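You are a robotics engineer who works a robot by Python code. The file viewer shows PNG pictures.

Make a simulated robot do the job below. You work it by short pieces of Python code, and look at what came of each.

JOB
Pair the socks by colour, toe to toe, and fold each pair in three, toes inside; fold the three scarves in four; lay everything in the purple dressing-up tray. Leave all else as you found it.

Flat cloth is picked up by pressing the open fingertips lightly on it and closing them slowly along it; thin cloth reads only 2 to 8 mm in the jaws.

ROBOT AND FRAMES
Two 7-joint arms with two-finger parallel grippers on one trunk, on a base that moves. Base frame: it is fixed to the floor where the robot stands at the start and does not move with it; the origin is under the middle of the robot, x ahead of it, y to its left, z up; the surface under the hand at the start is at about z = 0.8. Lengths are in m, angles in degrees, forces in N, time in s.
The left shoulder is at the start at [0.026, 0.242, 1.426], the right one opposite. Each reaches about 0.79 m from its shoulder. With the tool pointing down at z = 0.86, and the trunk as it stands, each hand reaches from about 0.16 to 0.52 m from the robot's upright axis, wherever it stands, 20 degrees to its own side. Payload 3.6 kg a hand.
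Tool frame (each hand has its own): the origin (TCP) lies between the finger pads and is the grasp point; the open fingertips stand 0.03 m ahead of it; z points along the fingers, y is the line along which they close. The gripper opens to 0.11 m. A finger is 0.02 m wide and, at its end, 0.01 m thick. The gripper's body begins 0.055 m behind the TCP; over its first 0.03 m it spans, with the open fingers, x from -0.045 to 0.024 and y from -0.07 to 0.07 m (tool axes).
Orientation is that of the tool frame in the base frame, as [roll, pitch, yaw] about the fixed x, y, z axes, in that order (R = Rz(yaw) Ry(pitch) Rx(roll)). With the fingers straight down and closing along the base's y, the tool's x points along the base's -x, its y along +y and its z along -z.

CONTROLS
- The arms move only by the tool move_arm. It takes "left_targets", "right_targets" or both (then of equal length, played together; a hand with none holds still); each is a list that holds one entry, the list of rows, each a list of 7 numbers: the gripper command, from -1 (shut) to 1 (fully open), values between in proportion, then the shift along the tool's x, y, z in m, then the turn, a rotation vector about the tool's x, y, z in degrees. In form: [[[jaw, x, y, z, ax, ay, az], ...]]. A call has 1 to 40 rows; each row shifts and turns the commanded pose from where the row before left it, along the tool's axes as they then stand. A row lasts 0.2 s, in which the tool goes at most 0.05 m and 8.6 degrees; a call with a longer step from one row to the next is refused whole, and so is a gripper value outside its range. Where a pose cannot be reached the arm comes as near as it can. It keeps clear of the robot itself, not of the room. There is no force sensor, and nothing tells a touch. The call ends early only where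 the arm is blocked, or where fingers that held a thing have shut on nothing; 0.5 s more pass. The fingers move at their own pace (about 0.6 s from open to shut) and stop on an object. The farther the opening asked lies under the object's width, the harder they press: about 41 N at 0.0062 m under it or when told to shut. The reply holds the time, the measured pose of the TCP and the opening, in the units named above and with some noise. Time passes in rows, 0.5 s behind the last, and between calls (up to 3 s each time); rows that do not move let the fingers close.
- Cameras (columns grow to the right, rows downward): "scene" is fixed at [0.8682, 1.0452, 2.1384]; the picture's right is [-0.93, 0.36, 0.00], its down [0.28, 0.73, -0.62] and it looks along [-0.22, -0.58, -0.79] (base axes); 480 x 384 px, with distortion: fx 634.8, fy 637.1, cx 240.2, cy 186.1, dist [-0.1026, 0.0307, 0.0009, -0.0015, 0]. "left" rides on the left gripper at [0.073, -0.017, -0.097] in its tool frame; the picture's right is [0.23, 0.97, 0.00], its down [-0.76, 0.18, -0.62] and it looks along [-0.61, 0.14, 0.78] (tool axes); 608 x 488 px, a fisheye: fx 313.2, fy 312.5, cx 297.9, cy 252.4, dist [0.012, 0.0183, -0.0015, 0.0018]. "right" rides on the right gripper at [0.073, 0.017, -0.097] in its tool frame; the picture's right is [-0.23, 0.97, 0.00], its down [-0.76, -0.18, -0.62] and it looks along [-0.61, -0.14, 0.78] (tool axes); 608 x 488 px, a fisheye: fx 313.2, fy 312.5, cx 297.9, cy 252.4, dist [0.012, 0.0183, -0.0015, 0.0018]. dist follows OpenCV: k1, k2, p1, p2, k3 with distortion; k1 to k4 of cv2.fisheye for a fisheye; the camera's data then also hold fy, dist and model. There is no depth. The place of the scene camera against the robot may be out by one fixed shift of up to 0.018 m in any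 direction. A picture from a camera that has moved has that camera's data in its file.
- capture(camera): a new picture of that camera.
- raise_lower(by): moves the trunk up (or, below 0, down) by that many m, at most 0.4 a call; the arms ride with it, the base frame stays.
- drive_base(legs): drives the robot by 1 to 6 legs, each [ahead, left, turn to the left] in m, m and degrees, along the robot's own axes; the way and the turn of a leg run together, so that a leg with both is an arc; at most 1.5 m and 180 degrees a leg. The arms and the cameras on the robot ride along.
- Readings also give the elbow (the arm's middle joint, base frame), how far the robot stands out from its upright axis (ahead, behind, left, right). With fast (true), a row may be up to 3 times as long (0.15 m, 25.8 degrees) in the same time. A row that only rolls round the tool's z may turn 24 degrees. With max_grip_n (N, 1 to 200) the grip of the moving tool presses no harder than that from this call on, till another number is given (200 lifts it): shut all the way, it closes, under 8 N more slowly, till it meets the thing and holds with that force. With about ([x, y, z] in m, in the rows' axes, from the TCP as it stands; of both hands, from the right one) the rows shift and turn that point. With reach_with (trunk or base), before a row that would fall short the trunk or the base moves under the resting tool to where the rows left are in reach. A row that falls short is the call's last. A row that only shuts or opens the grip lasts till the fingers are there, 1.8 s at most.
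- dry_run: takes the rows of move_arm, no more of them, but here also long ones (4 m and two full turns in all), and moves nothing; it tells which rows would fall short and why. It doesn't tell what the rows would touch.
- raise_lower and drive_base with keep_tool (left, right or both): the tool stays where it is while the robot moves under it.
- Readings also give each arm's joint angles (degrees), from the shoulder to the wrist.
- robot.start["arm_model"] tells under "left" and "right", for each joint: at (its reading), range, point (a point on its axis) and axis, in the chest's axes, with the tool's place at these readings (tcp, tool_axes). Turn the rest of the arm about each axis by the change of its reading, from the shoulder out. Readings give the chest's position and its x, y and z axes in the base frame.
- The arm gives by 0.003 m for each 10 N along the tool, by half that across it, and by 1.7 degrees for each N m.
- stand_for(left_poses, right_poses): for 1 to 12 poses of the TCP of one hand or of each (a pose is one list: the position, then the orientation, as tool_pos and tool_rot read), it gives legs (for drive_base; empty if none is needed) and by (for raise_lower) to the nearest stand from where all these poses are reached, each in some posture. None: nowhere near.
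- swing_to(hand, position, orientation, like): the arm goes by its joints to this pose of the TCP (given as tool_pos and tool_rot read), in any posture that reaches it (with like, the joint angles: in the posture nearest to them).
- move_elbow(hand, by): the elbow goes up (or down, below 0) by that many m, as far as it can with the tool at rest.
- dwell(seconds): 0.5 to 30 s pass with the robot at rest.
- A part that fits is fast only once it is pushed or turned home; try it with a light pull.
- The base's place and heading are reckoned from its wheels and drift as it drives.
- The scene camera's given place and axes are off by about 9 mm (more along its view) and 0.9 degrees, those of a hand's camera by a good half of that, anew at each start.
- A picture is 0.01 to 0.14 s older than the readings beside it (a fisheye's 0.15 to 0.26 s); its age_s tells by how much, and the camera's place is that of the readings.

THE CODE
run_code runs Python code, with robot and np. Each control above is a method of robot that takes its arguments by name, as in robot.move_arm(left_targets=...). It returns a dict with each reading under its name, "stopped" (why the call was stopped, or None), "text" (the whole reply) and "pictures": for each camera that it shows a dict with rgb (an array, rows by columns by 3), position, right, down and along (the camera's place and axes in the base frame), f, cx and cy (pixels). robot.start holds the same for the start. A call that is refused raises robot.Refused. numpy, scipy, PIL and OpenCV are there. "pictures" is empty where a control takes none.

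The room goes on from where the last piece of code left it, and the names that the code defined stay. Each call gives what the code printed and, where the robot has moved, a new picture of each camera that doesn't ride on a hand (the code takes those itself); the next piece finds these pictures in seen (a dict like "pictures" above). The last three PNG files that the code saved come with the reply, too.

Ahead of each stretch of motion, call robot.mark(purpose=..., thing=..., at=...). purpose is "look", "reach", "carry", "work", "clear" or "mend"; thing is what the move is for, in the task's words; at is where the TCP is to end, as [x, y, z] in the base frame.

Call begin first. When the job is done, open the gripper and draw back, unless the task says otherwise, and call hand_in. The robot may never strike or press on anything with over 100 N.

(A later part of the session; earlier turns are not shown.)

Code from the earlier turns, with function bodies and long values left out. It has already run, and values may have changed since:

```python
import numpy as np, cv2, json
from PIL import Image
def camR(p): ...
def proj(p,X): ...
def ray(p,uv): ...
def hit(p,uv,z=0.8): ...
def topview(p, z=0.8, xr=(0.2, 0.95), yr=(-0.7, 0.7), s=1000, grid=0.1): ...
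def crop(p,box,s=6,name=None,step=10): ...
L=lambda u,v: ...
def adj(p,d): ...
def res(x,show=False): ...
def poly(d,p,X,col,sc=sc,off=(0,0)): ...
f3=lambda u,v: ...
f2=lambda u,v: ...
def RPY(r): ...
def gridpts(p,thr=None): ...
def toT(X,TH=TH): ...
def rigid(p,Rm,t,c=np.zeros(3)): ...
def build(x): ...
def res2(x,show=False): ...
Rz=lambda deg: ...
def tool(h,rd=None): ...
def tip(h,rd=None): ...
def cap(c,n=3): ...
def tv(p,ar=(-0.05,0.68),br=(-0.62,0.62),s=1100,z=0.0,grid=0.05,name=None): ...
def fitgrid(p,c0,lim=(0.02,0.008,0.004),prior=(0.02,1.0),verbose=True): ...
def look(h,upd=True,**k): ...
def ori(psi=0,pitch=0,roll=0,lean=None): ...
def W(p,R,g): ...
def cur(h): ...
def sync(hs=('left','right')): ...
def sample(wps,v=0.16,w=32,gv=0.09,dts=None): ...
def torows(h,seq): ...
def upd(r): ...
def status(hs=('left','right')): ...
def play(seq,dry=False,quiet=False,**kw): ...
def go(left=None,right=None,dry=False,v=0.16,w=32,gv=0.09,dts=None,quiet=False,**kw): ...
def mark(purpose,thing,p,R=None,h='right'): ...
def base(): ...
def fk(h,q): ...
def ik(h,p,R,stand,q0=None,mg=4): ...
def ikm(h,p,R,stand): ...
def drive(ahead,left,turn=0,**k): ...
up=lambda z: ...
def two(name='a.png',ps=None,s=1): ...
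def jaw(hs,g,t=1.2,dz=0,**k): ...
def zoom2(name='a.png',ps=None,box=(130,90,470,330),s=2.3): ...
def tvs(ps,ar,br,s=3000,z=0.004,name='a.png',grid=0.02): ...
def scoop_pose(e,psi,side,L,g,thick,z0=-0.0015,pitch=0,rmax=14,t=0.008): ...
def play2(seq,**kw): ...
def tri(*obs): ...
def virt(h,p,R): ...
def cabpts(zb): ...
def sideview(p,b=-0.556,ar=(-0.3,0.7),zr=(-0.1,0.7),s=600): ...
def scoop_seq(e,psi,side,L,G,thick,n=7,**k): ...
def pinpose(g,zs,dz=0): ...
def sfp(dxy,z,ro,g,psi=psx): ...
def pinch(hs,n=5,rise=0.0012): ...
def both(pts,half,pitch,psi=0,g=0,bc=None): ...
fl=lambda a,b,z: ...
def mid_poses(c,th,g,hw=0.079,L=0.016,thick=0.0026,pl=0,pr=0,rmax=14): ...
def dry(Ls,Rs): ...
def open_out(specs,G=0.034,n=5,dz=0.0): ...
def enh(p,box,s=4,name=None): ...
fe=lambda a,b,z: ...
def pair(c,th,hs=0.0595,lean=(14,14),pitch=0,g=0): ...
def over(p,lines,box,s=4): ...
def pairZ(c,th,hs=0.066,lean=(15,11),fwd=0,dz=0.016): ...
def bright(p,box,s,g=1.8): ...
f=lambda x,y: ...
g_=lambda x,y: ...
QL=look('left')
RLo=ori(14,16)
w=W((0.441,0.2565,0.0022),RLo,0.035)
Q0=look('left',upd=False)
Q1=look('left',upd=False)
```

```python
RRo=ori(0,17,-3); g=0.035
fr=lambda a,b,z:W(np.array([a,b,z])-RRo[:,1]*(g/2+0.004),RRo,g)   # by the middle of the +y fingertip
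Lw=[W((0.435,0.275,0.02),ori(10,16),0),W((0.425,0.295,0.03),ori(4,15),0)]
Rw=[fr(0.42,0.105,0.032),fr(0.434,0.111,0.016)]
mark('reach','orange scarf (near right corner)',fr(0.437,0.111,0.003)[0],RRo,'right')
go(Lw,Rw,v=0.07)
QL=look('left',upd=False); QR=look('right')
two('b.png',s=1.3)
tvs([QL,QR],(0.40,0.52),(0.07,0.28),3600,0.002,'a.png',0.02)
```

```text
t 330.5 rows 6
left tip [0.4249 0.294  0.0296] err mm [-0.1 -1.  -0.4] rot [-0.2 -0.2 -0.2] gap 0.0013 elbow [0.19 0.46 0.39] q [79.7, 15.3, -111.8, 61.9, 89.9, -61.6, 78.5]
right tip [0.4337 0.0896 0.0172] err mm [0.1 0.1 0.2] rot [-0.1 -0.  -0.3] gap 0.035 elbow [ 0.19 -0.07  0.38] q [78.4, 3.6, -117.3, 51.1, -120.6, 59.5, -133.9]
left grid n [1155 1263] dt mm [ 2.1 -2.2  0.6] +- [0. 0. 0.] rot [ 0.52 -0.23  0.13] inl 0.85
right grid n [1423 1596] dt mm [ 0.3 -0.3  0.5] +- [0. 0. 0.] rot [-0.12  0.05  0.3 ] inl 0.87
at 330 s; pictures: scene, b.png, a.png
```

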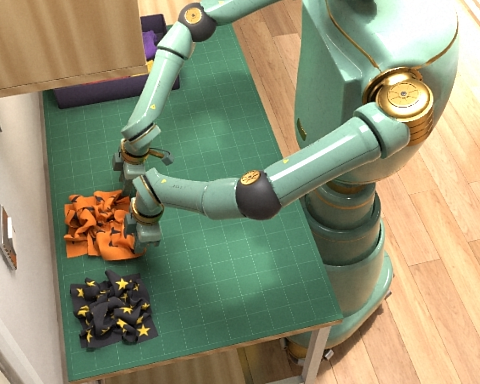

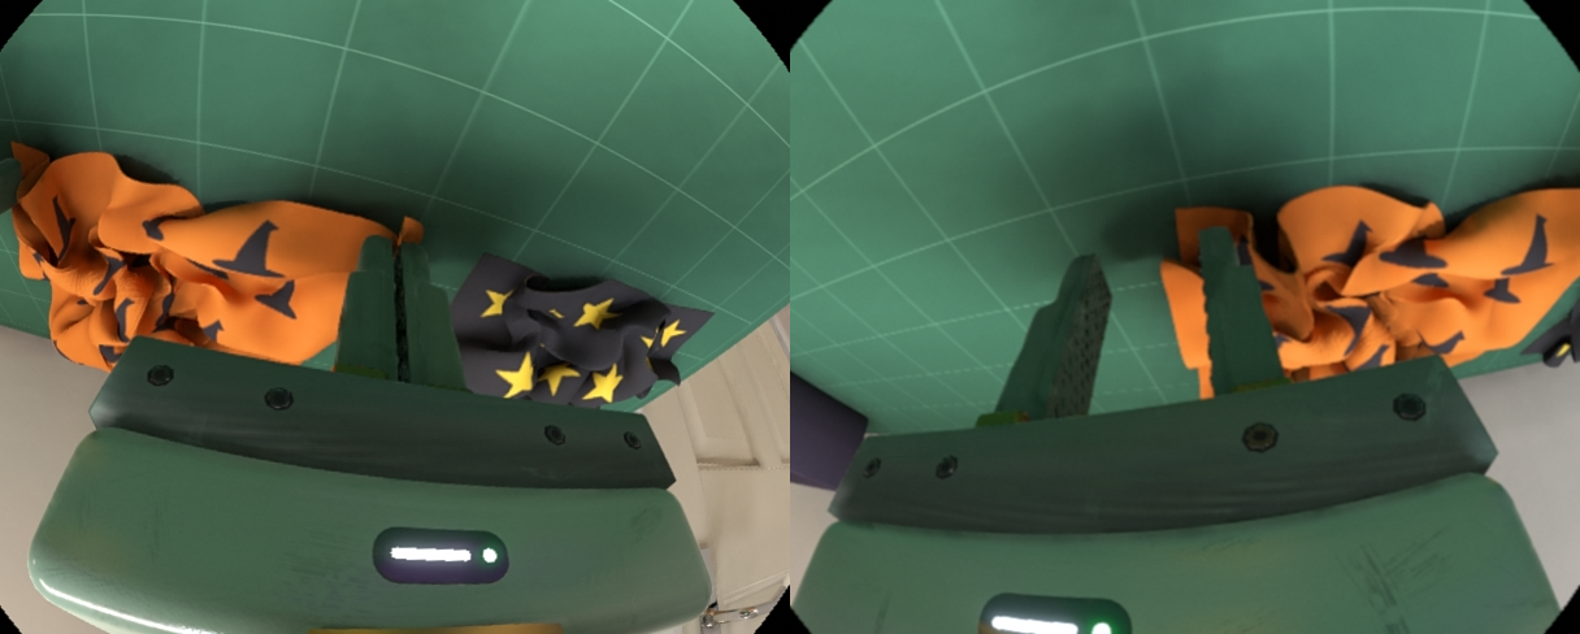

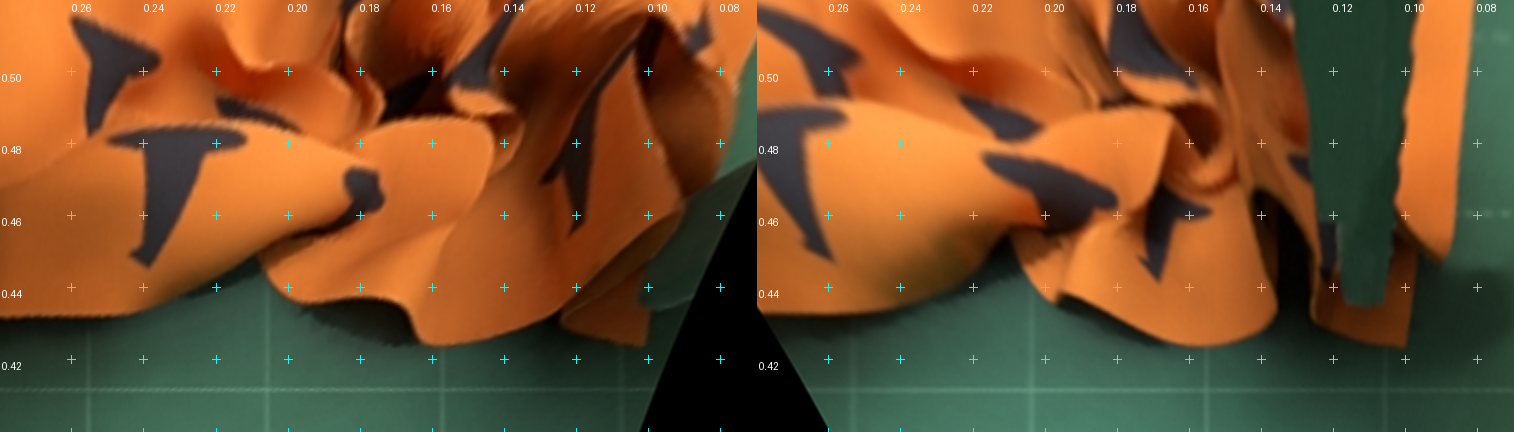

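```python
Rw=[fr(0.439,0.109,0.0025),fr(0.43,0.09,0.0025),fr(0.42,0.068,0.0025),fr(0.42,0.069,0.014),W((0.42,0.075,0.02),ori(0,15),0.035)]
mark('work','orange scarf (draw the corner out)',Rw[2][0],RRo,'right')
go(None,Rw,v=[0.04,0.05,0.05,0.05,0.07])
QR=look('right')
zoom2('b.png',[QR],(150,90,450,330),3.2)
tvs([QR],(0.38,0.50),(0.02,0.16),5500,0.002,'a.png',0.02)
```

```text
t 333.2 rows 12
right tip [0.4197 0.075  0.0202] err mm [-0.3 -0.   0.2] rot [-0.2  0.  -0.1] gap 0.035 elbow [ 0.2  -0.1   0.38] q [79.8, 9.7, -116.7, 59.2, -119.3, 57.7, -133.1]
right grid n [1480 1698] dt mm [-0.1 -1.4 -0.3] +- [0. 0. 0.] rot [-0.26 -0.09  0.22] inl 0.83
at 333 s; pictures: scene, b.png, a.png
```

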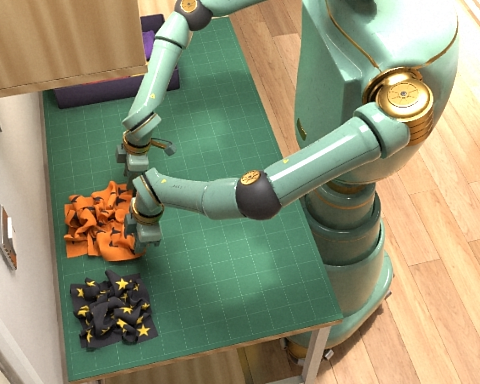

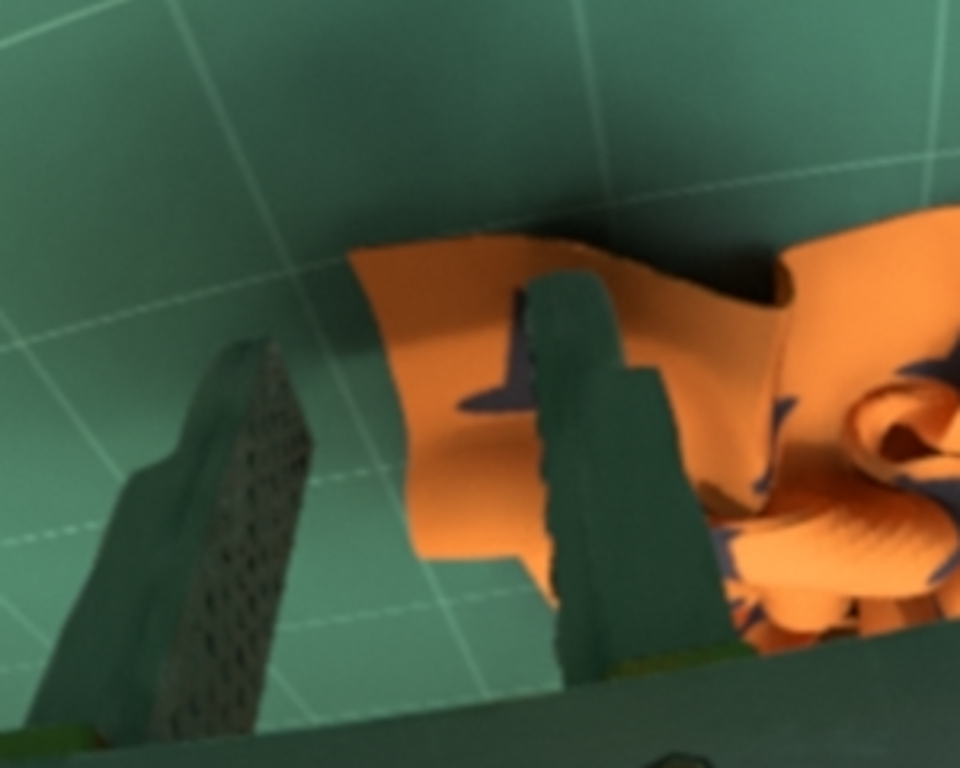

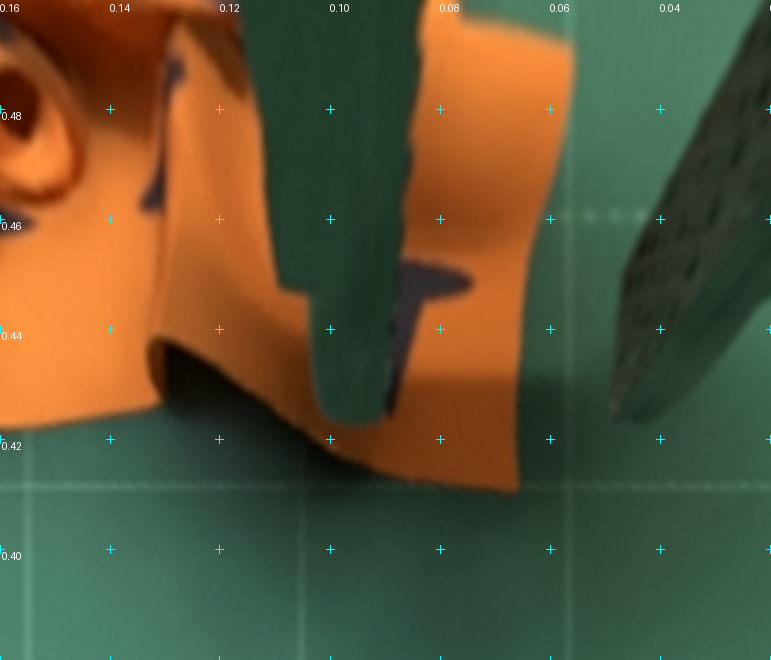

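```python
RRo=ori(-5,15)
w=W((0.432,0.089,0.002),RRo,0.035)
mark('reach','orange scarf (near right corner)',w[0],RRo,'right')
go(None,[W((0.43,0.088,0.016),RRo,0.035),w],v=0.05)
Q0=look('right',upd=False)
mark('work','orange scarf (pinch the corner)',w[0],RRo,'right')
pinch(['right'],n=6,rise=0.001)
Q1=look('right',upd=False)
zoom2('a.png',[Q0,Q1],(190,110,410,320),3.2)
```

```text
t 334.7 rows 6
right tip [0.4316 0.0884 0.0057] err mm [-0.4 -0.6  3.7] rot [-0.1  0.1  0.1] gap 0.035 elbow [ 0.19 -0.07  0.36] q [76.0, 2.8, -115.4, 46.2, -116.8, 58.5, -134.7]
right grid n [1210 1449] dt mm [0.3 2.  0.2] +- [0. 0. 0.] rot [-0.03  0.16  0.26] inl 0.85
t 337.5
right tip [0.4317 0.0901 0.0057] err mm [1.5 0.9 2.7] rot [-0.4 -0.3  0.1] gap 0.0017 elbow [ 0.19 -0.07  0.37] q [76.2, 3.3, -115.5, 47.5, -117.5, 58.0, -133.3]
right grid n [1259 1543] dt mm [0.6 2.  0.1] +- [0. 0. 0.] rot [-0.13  0.17  0.31] inl 0.86
at 337 s; pictures: scene, a.png
```

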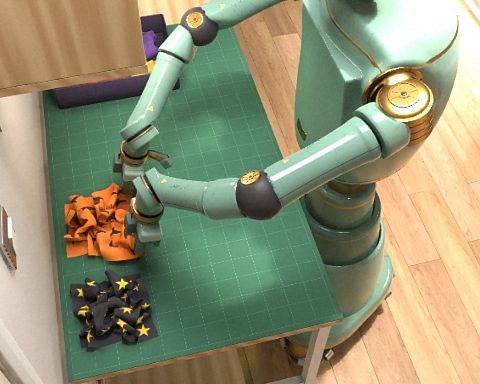

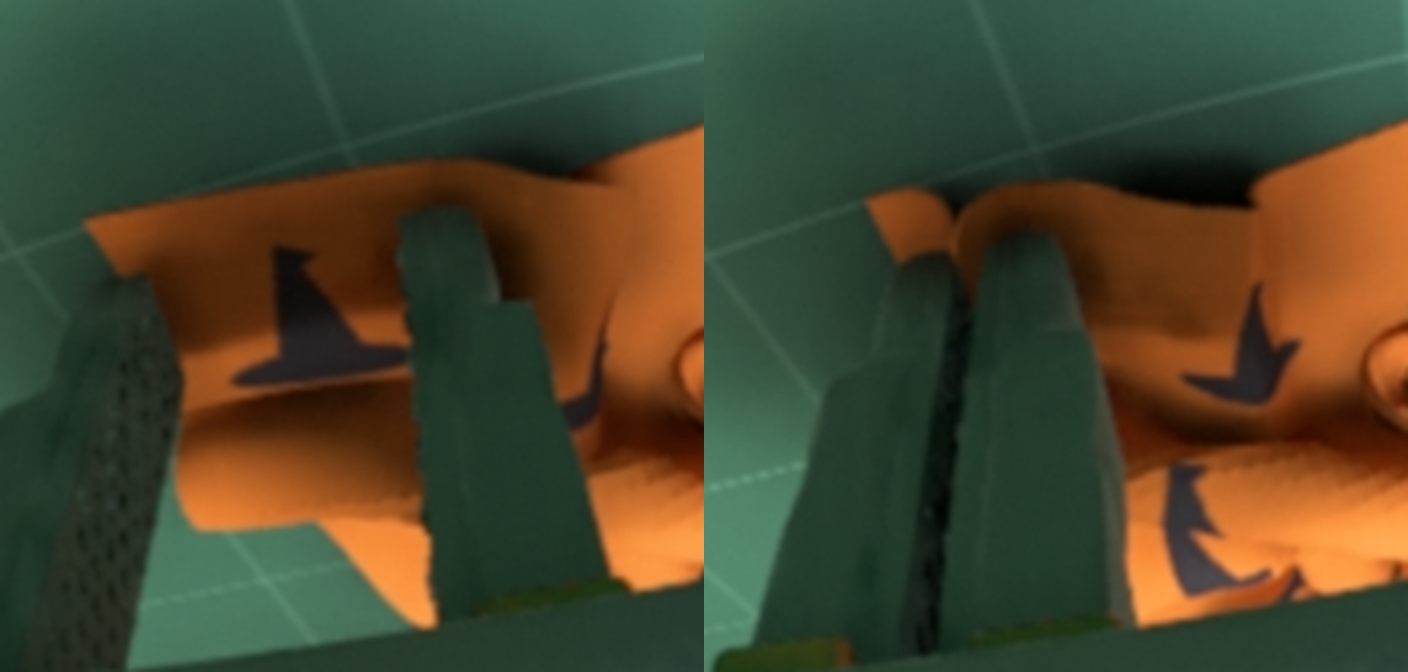

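```python
Lw,Rw=both([(0.41,0.187,0.045),(0.33,0.165,0.125)],[0.105,0.112],[14,10])
mark('work','orange scarf (lift and spread)',Rw[-1][0],Rw[-1][1],'right')
go(Lw,Rw,v=0.11)
QL=look('left',upd=False); QR=look('right',upd=False)
two(s=1.3)
S=cap('scene',3); crop(S,(40,120,240,280),5,'c.png')
```

```text
t 340.0 rows 10
left tip [0.3306 0.2765 0.1252] err mm [ 0.6 -0.5  0.2] rot [-0.1 -0.1  0. ] gap 0.0013 elbow [0.19 0.52 0.46] q [94.5, 25.6, -114.2, 96.5, 97.0, -74.4, 96.5]
right tip [0.3303 0.053  0.1248] err mm [ 0.3  0.  -0.2] rot [0.  0.2 0.2] gap 0.0017 elbow [ 0.19 -0.18  0.48] q [97.1, 24.0, -118.9, 96.9, -121.3, 70.1, -120.8]
left grid n [1510 1797] dt mm [ 0.6 -1.   1.4] +- [0.1 0.1 0.1] rot [ 0.54 -0.36 -0.01] inl 0.97
right grid n [1715 1923] dt mm [-0.6  0.  -0.4] +- [0.1 0.1 0. ] rot [-0.32 -0.58  0.35] inl 0.91
at 340 s; pictures: scene, a.png, c.png
```

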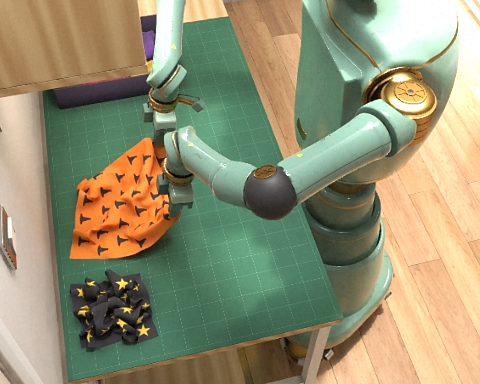

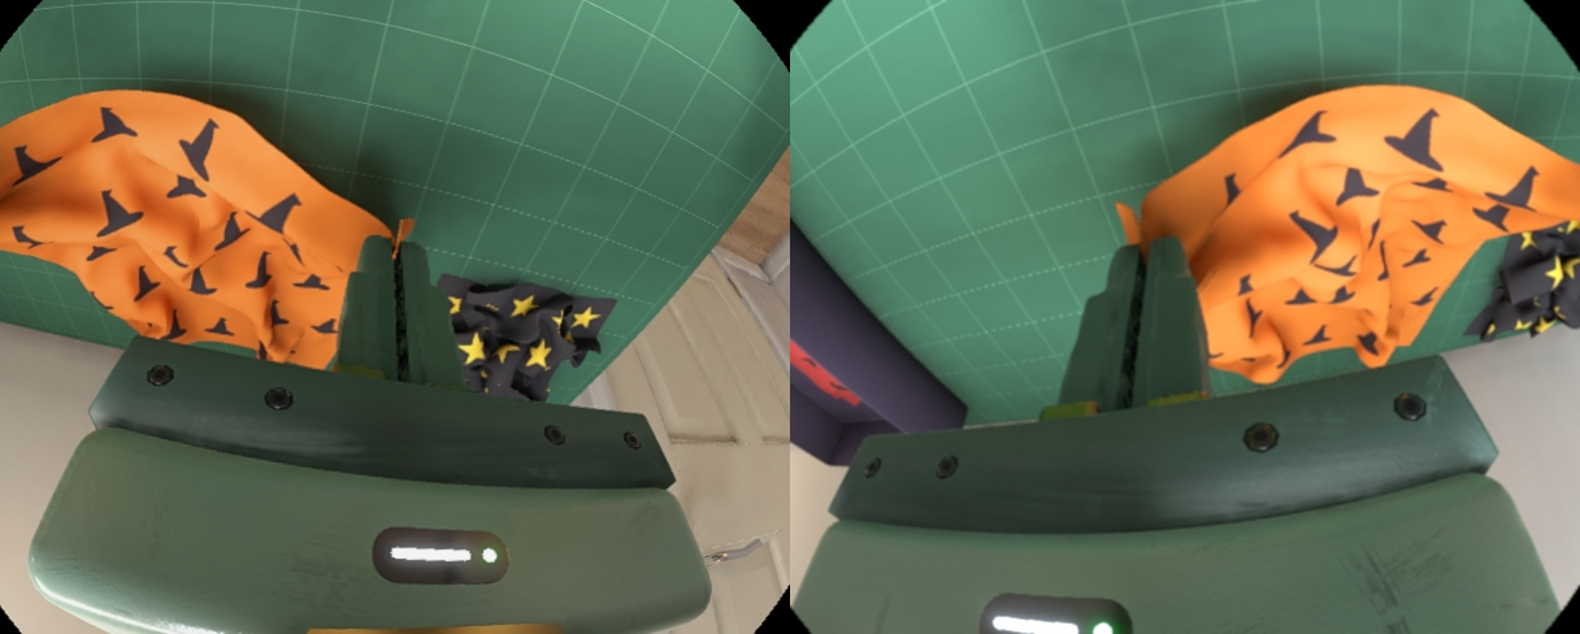

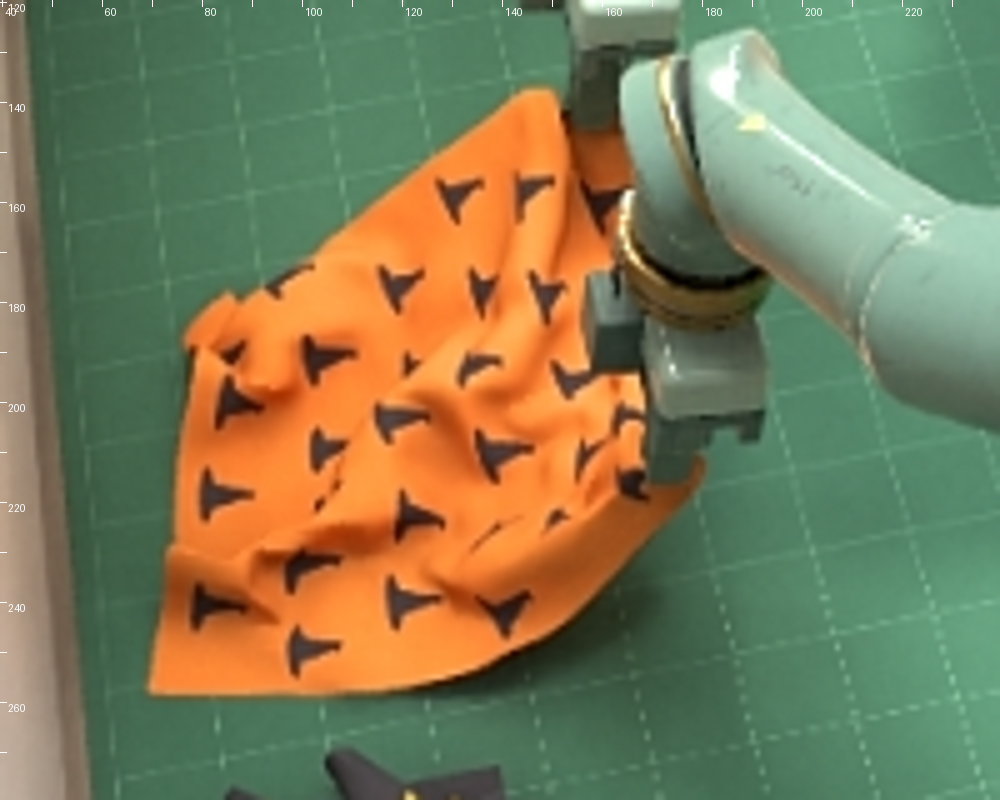

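```python
pts=[tri((QL,f(*a)),(QR,g_(*b))) for a,b in [((298,194),(1536,167)),((212,119),(1434,109)),((106,108),(1325,112)),((19,147),(1230,172))]]
for p in pts: print(p)
X=np.array([tip('left')]+[p[0] for p in pts]+[tip('right')]); d=np.linalg.norm(np.diff(X,axis=0),axis=1); print(d,d.sum())
print(hit(S,[(40+222/5,120+495/5),(40+215/5,120+605/5),(40+237/5,120+402/5),(40+313/5,120+650/5),(40+150/5,120+693/5)],0.003))
```

```text
(array([0.3282, 0.2341, 0.0959]), np.float64(0.0004))
(array([0.3088, 0.1859, 0.0711]), np.float64(0.0002))
(array([0.3046, 0.1308, 0.0754]), np.float64(0.0002))
(array([0.3162, 0.0864, 0.0953]), np.float64(0.0006))
[0.05153631 0.05757291 0.05542689 0.0500193  0.04673758] 0.26129298290945685
[[0.54599876 0.1556038  0.003     ]
 [0.55613311 0.22050033 0.003     ]
 [0.53251239 0.099253   0.003     ]
 [0.51207099 0.25769531 0.003     ]
 [0.5920895  0.26347766 0.003     ]]
at 340 s; pictures: none, as the robot has not moved
```

```python
bc=0.135
Lw,Rw=both([(0.25,0.15,0.20),(0.18,0.14,0.29),(0.13,bc,0.345)],[0.125,0.129,0.13],[6,0,-10])
r=go(Lw,Rw,dry=True)
if 'every row' in r['text']:
    mark('work','orange scarf (hang it for the first fold)',Rw[-1][0],Rw[-1][1],'right')
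    go(Lw,Rw,v=[0.15,0.15,0.1])
    QL=look('left',upd=False); QR=look('right',upd=False)
    two(s=1.3)
    S=cap('scene',3); crop(S,(130,70,330,250),5,'c.png')
```

```text
12 rows: every row is in reach
t 343.2 rows 14
left tip [0.1294 0.2644 0.3449] err mm [-0.6 -0.6 -0.1] rot [-0.1 -0.2 -0.1] gap 0.0013 elbow [0.13 0.55 0.62] q [127.9, 31.8, -106.5, 126.1, 151.8, -91.7, 111.5]
right tip [0.1301 0.0046 0.3456] err mm [ 0.1 -0.4  0.6] rot [-0.1  0.2 -0.1] gap 0.0017 elbow [ 0.11 -0.28  0.6 ] q [125.7, 44.3, -105.6, 131.6, -89.0, 98.8, -128.8]
left grid n [2366 2398] dt mm [3.4 0.5 2.9] +- [0.2 0.2 0.1] rot [ 0.64 -0.4   0.11] inl 0.95
right grid n [2711 2535] dt mm [ 0.2 -1.7 -1.5] +- [0.2 0.1 0.1] rot [-0.41 -0.18  0.16] inl 0.9
at 344 s; pictures: scene, a.png, c.png
```

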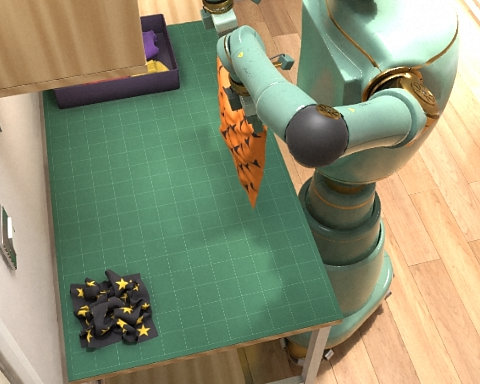

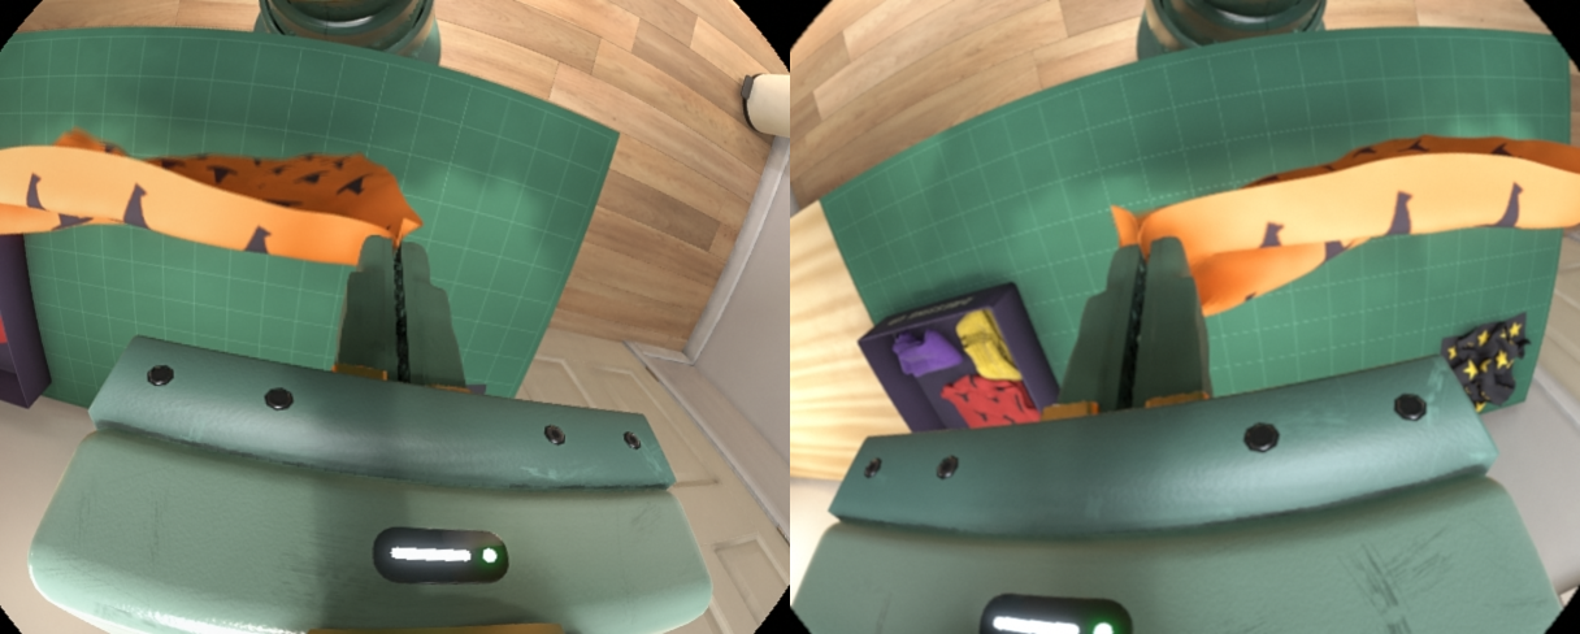

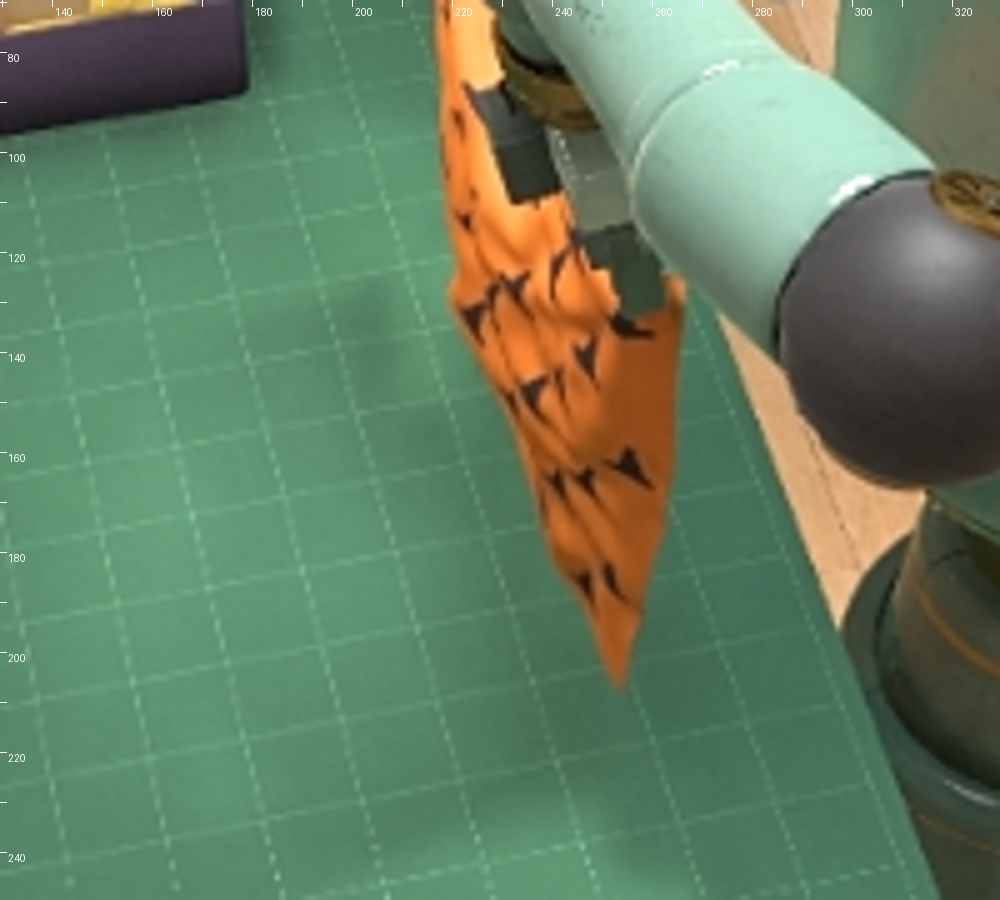

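```python
QL=look('left',upd=False); QR=look('right',upd=False); S=cap('scene',3)
a=np.array(crop(QL,(20,80,340,200),4)); b=np.array(crop(QR,(230,80,550,200),4))
Image.fromarray(np.vstack([a,b])).save('a.png'); crop(S,(190,70,290,230),5,'c.png')
```

```text
left grid n [2439 2388] dt mm [3.3 0.4 2.6] +- [0.2 0.2 0.1] rot [ 0.6  -0.26  0.11] inl 0.93
right grid n [2663 2483] dt mm [ 0.  -1.7 -1.5] +- [0.2 0.1 0.1] rot [-0.42 -0.21  0.16] inl 0.91
at 346 s; pictures: a.png, c.png
```

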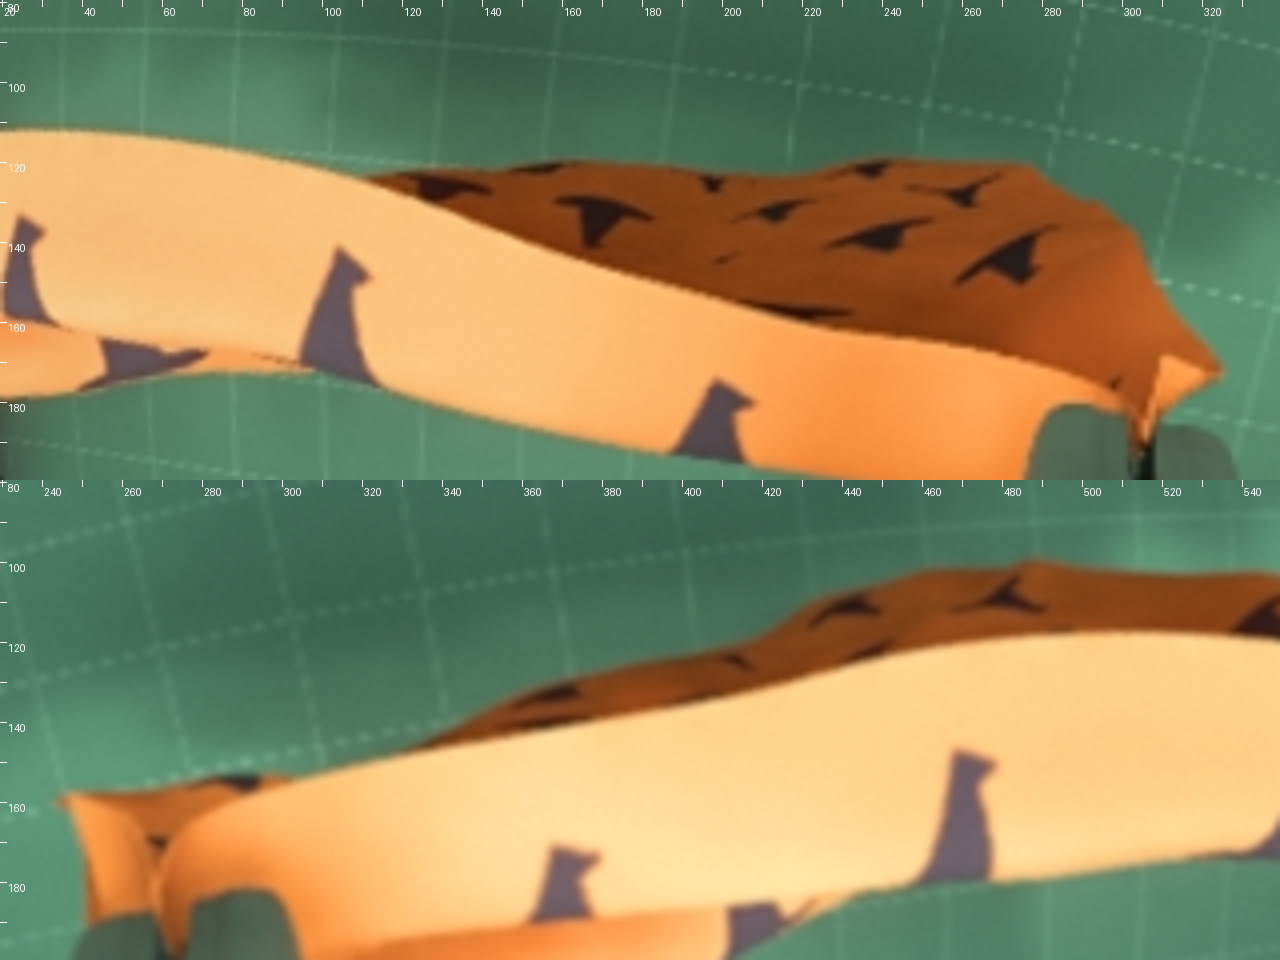

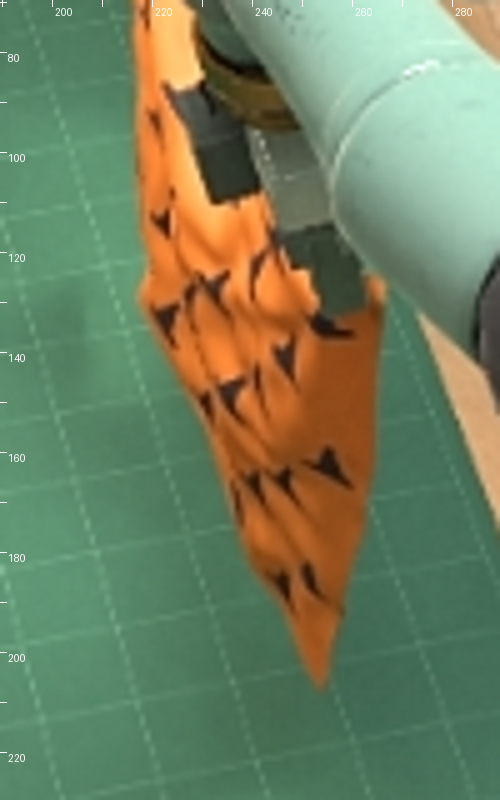

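```python
print(tri((QL,(277,121)),(QR,(488,99)),(S,(253.5,207))))
print(tri((QR,(244,160)),(S,(217,129))), tri((QR,(290,153)),(S,(217,129))))
for i in range(3):
    q=cap('right',1); s_=cap('scene',1)
    Image.fromarray(np.hstack([np.array(crop(q,(220,80,420,220),3)),np.array(crop(s_,(190,80,290,220),3))])).save('abc'[i]+'.png')
```

```text
(array([0.1263, 0.2575, 0.064 ]), np.float64(0.0099))
(array([ 0.1557, -0.0976, -0.0259]), np.float64(0.0117)) (array([ 0.1599, -0.0196,  0.051 ]), np.float64(0.0014))
at 346 s; pictures: a.png, b.png, c.png
```

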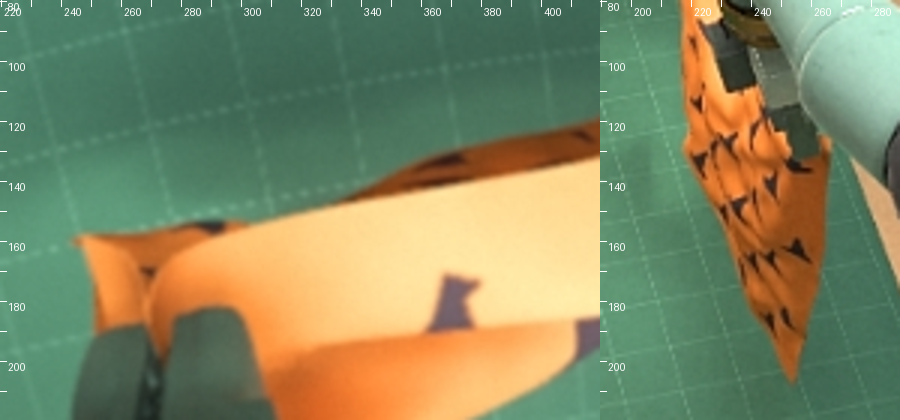

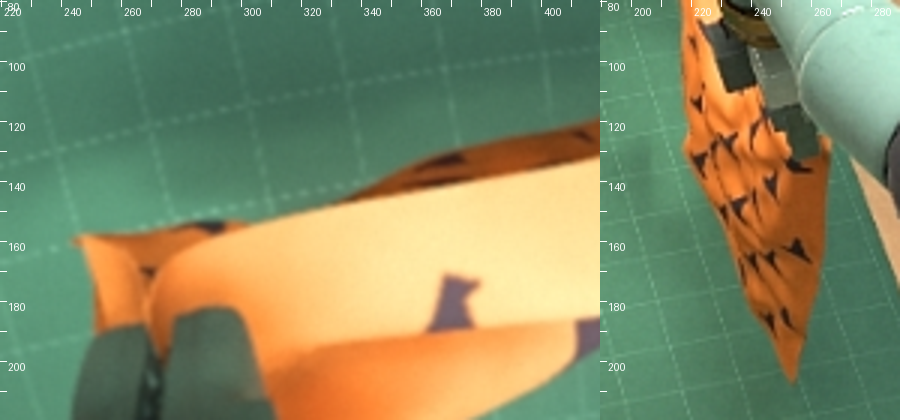

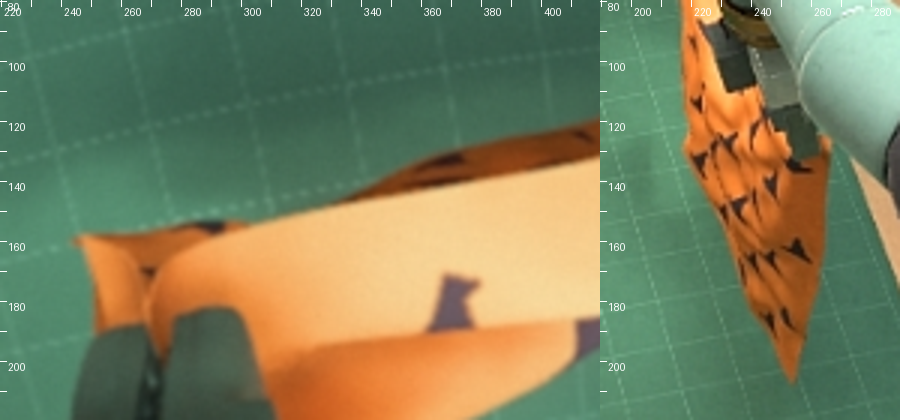

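```python
pts=[(0.105,bc,0.31),(0.128,bc,0.272),(0.195,bc,0.215),(0.278,bc,0.14)]
Lw,Rw=both(pts,0.13,[-13,-7,2,11])
r=go(Lw,Rw,dry=True,v=0.1)
if 'every row' in r['text']:
    mark('work','orange scarf (first fold: lay the lower half)',Rw[-1][0],Rw[-1][1],'right')
    go(Lw,Rw,v=[0.06,0.08,0.1,0.1])
    QL=look('left',upd=False); QR=look('right',upd=False)
    two(s=1.3)
    S=cap('scene',3); crop(S,(130,80,330,260),5,'c.png')
```

```text
17 rows: every row is in reach
t 349.9 rows 19
left tip [0.2785 0.2646 0.1397] err mm [ 0.5 -0.4 -0.3] rot [ 0.2 -0.  -0.1] gap 0.0013 elbow [0.18 0.52 0.48] q [98.6, 26.4, -117.1, 109.8, 93.6, -75.5, 109.7]
right tip [0.278  0.0044 0.1401] err mm [-0.  -0.6  0.1] rot [-0.2  0.1  0.2] gap 0.0017 elbow [ 0.17 -0.24  0.49] q [100.7, 35.9, -121.5, 114.7, -129.6, 71.9, -114.2]
left grid n [1767 1970] dt mm [ 0.9 -0.6  1. ] +- [0.1 0.1 0.1] rot [0.64 0.08 0.02] inl 0.96
right grid n [1599 1687] dt mm [-0.5 -0.2 -0.7] +- [0.1 0.1 0.1] rot [-0.11 -0.08  0.25] inl 0.93
at 350 s; pictures: scene, a.png, c.png
```

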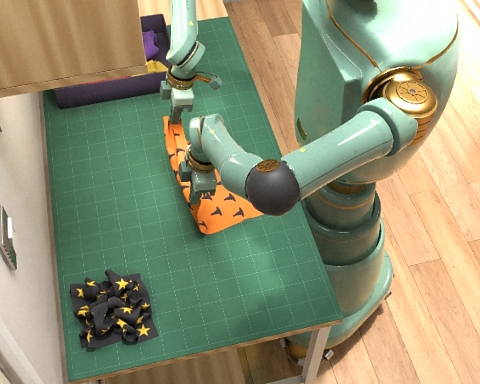

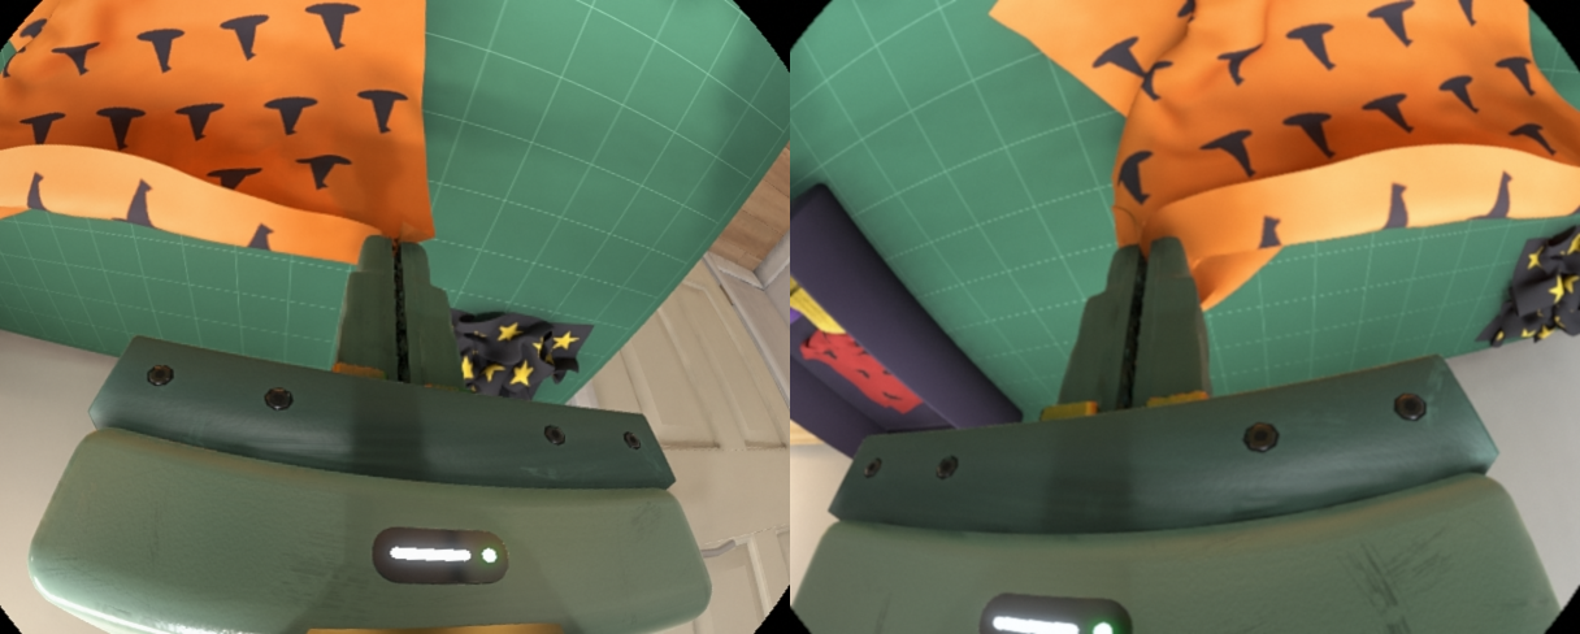

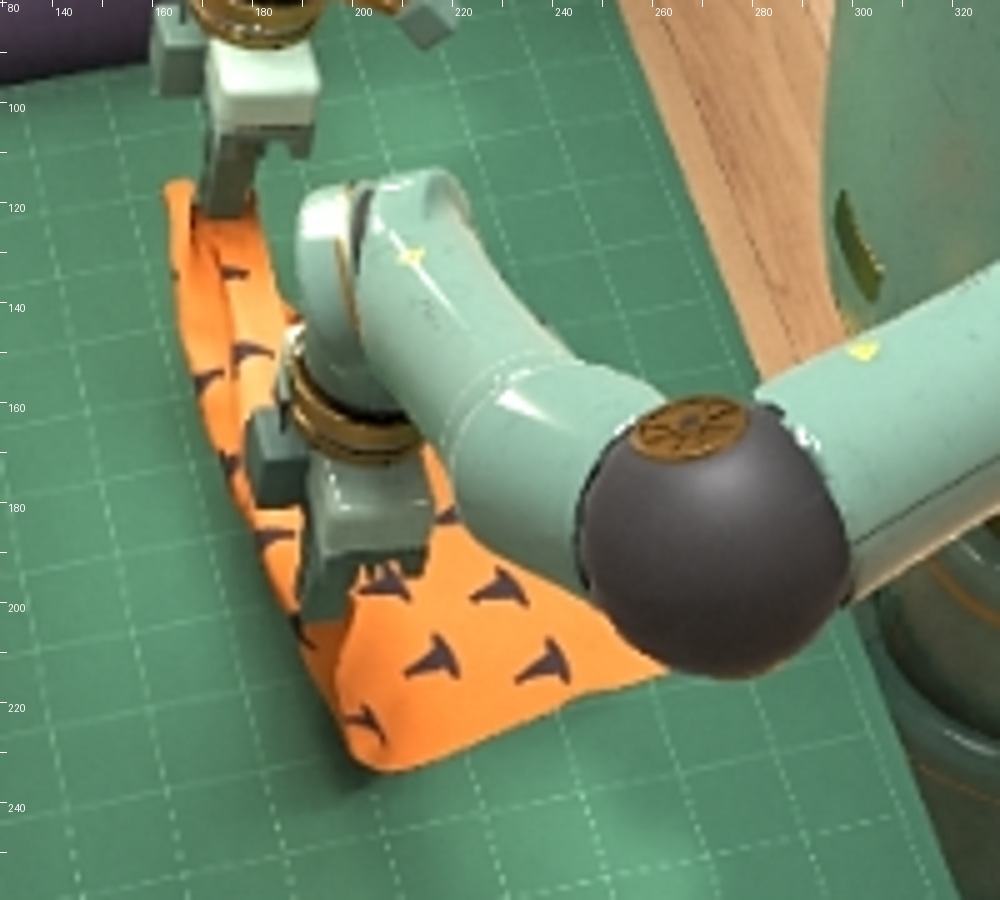

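```python
tvs([QL,QR,S],(0.06,0.32),(-0.06,0.32),1400,0.002,'a.png',0.02)
```

```text
at 350 s; pictures: a.png
```

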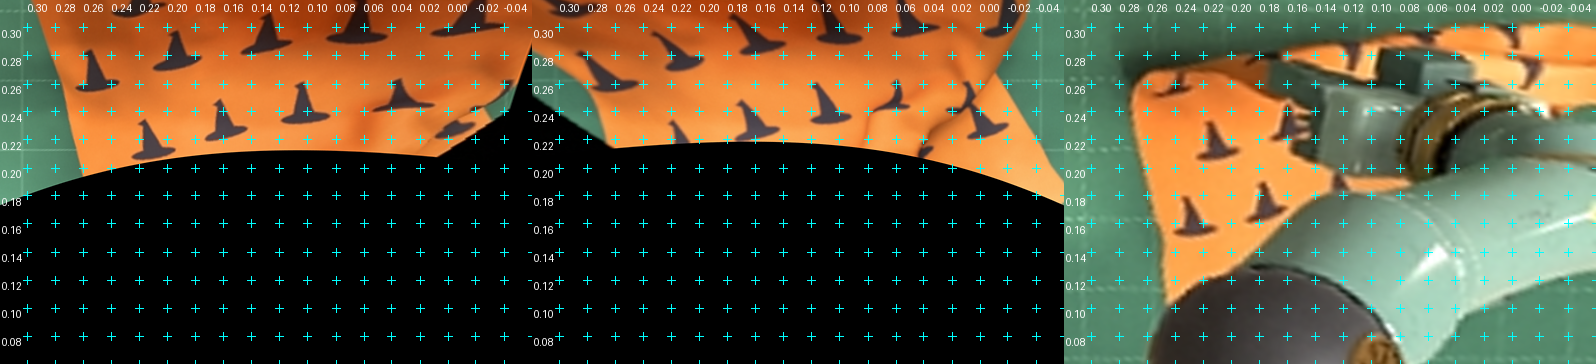

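```python
pts=[(0.25,bc,0.21),(0.225,bc,0.268)]
Lw,Rw=both(pts,0.13,[9,6])
mark('mend','orange scarf (draw the lower half straight)',Rw[-1][0],Rw[-1][1],'right')
go(Lw,Rw,v=0.1)
QL=look('left',upd=False); QR=look('right',upd=False)
two(s=1.3)
S=cap('scene',3); crop(S,(130,80,330,260),5,'c.png')
```

```text
t 352.4 rows 9
left tip [0.225  0.2649 0.2676] err mm [-0.  -0.1 -0.4] rot [-0.2 -0.2 -0.1] gap 0.0013 elbow [0.16 0.54 0.58] q [117.3, 29.9, -112.0, 121.8, 119.9, -84.5, 112.2]
right tip [0.2245 0.004  0.2681] err mm [-0.5 -1.   0.1] rot [-0.   0.  -0.1] gap 0.0017 elbow [ 0.13 -0.26  0.56] q [117.9, 41.5, -114.4, 127.3, -112.1, 85.7, -121.9]
left grid n [1960 2178] dt mm [ 1.8 -0.6  1.8] +- [0.1 0.1 0.1] rot [ 0.6  -0.42  0.12] inl 0.94
right grid n [1841 1971] dt mm [-1.3 -0.8 -1. ] +- [0.1 0.1 0.1] rot [-0.31 -0.24  0.19] inl 0.94
at 353 s; pictures: scene, a.png, c.png
```

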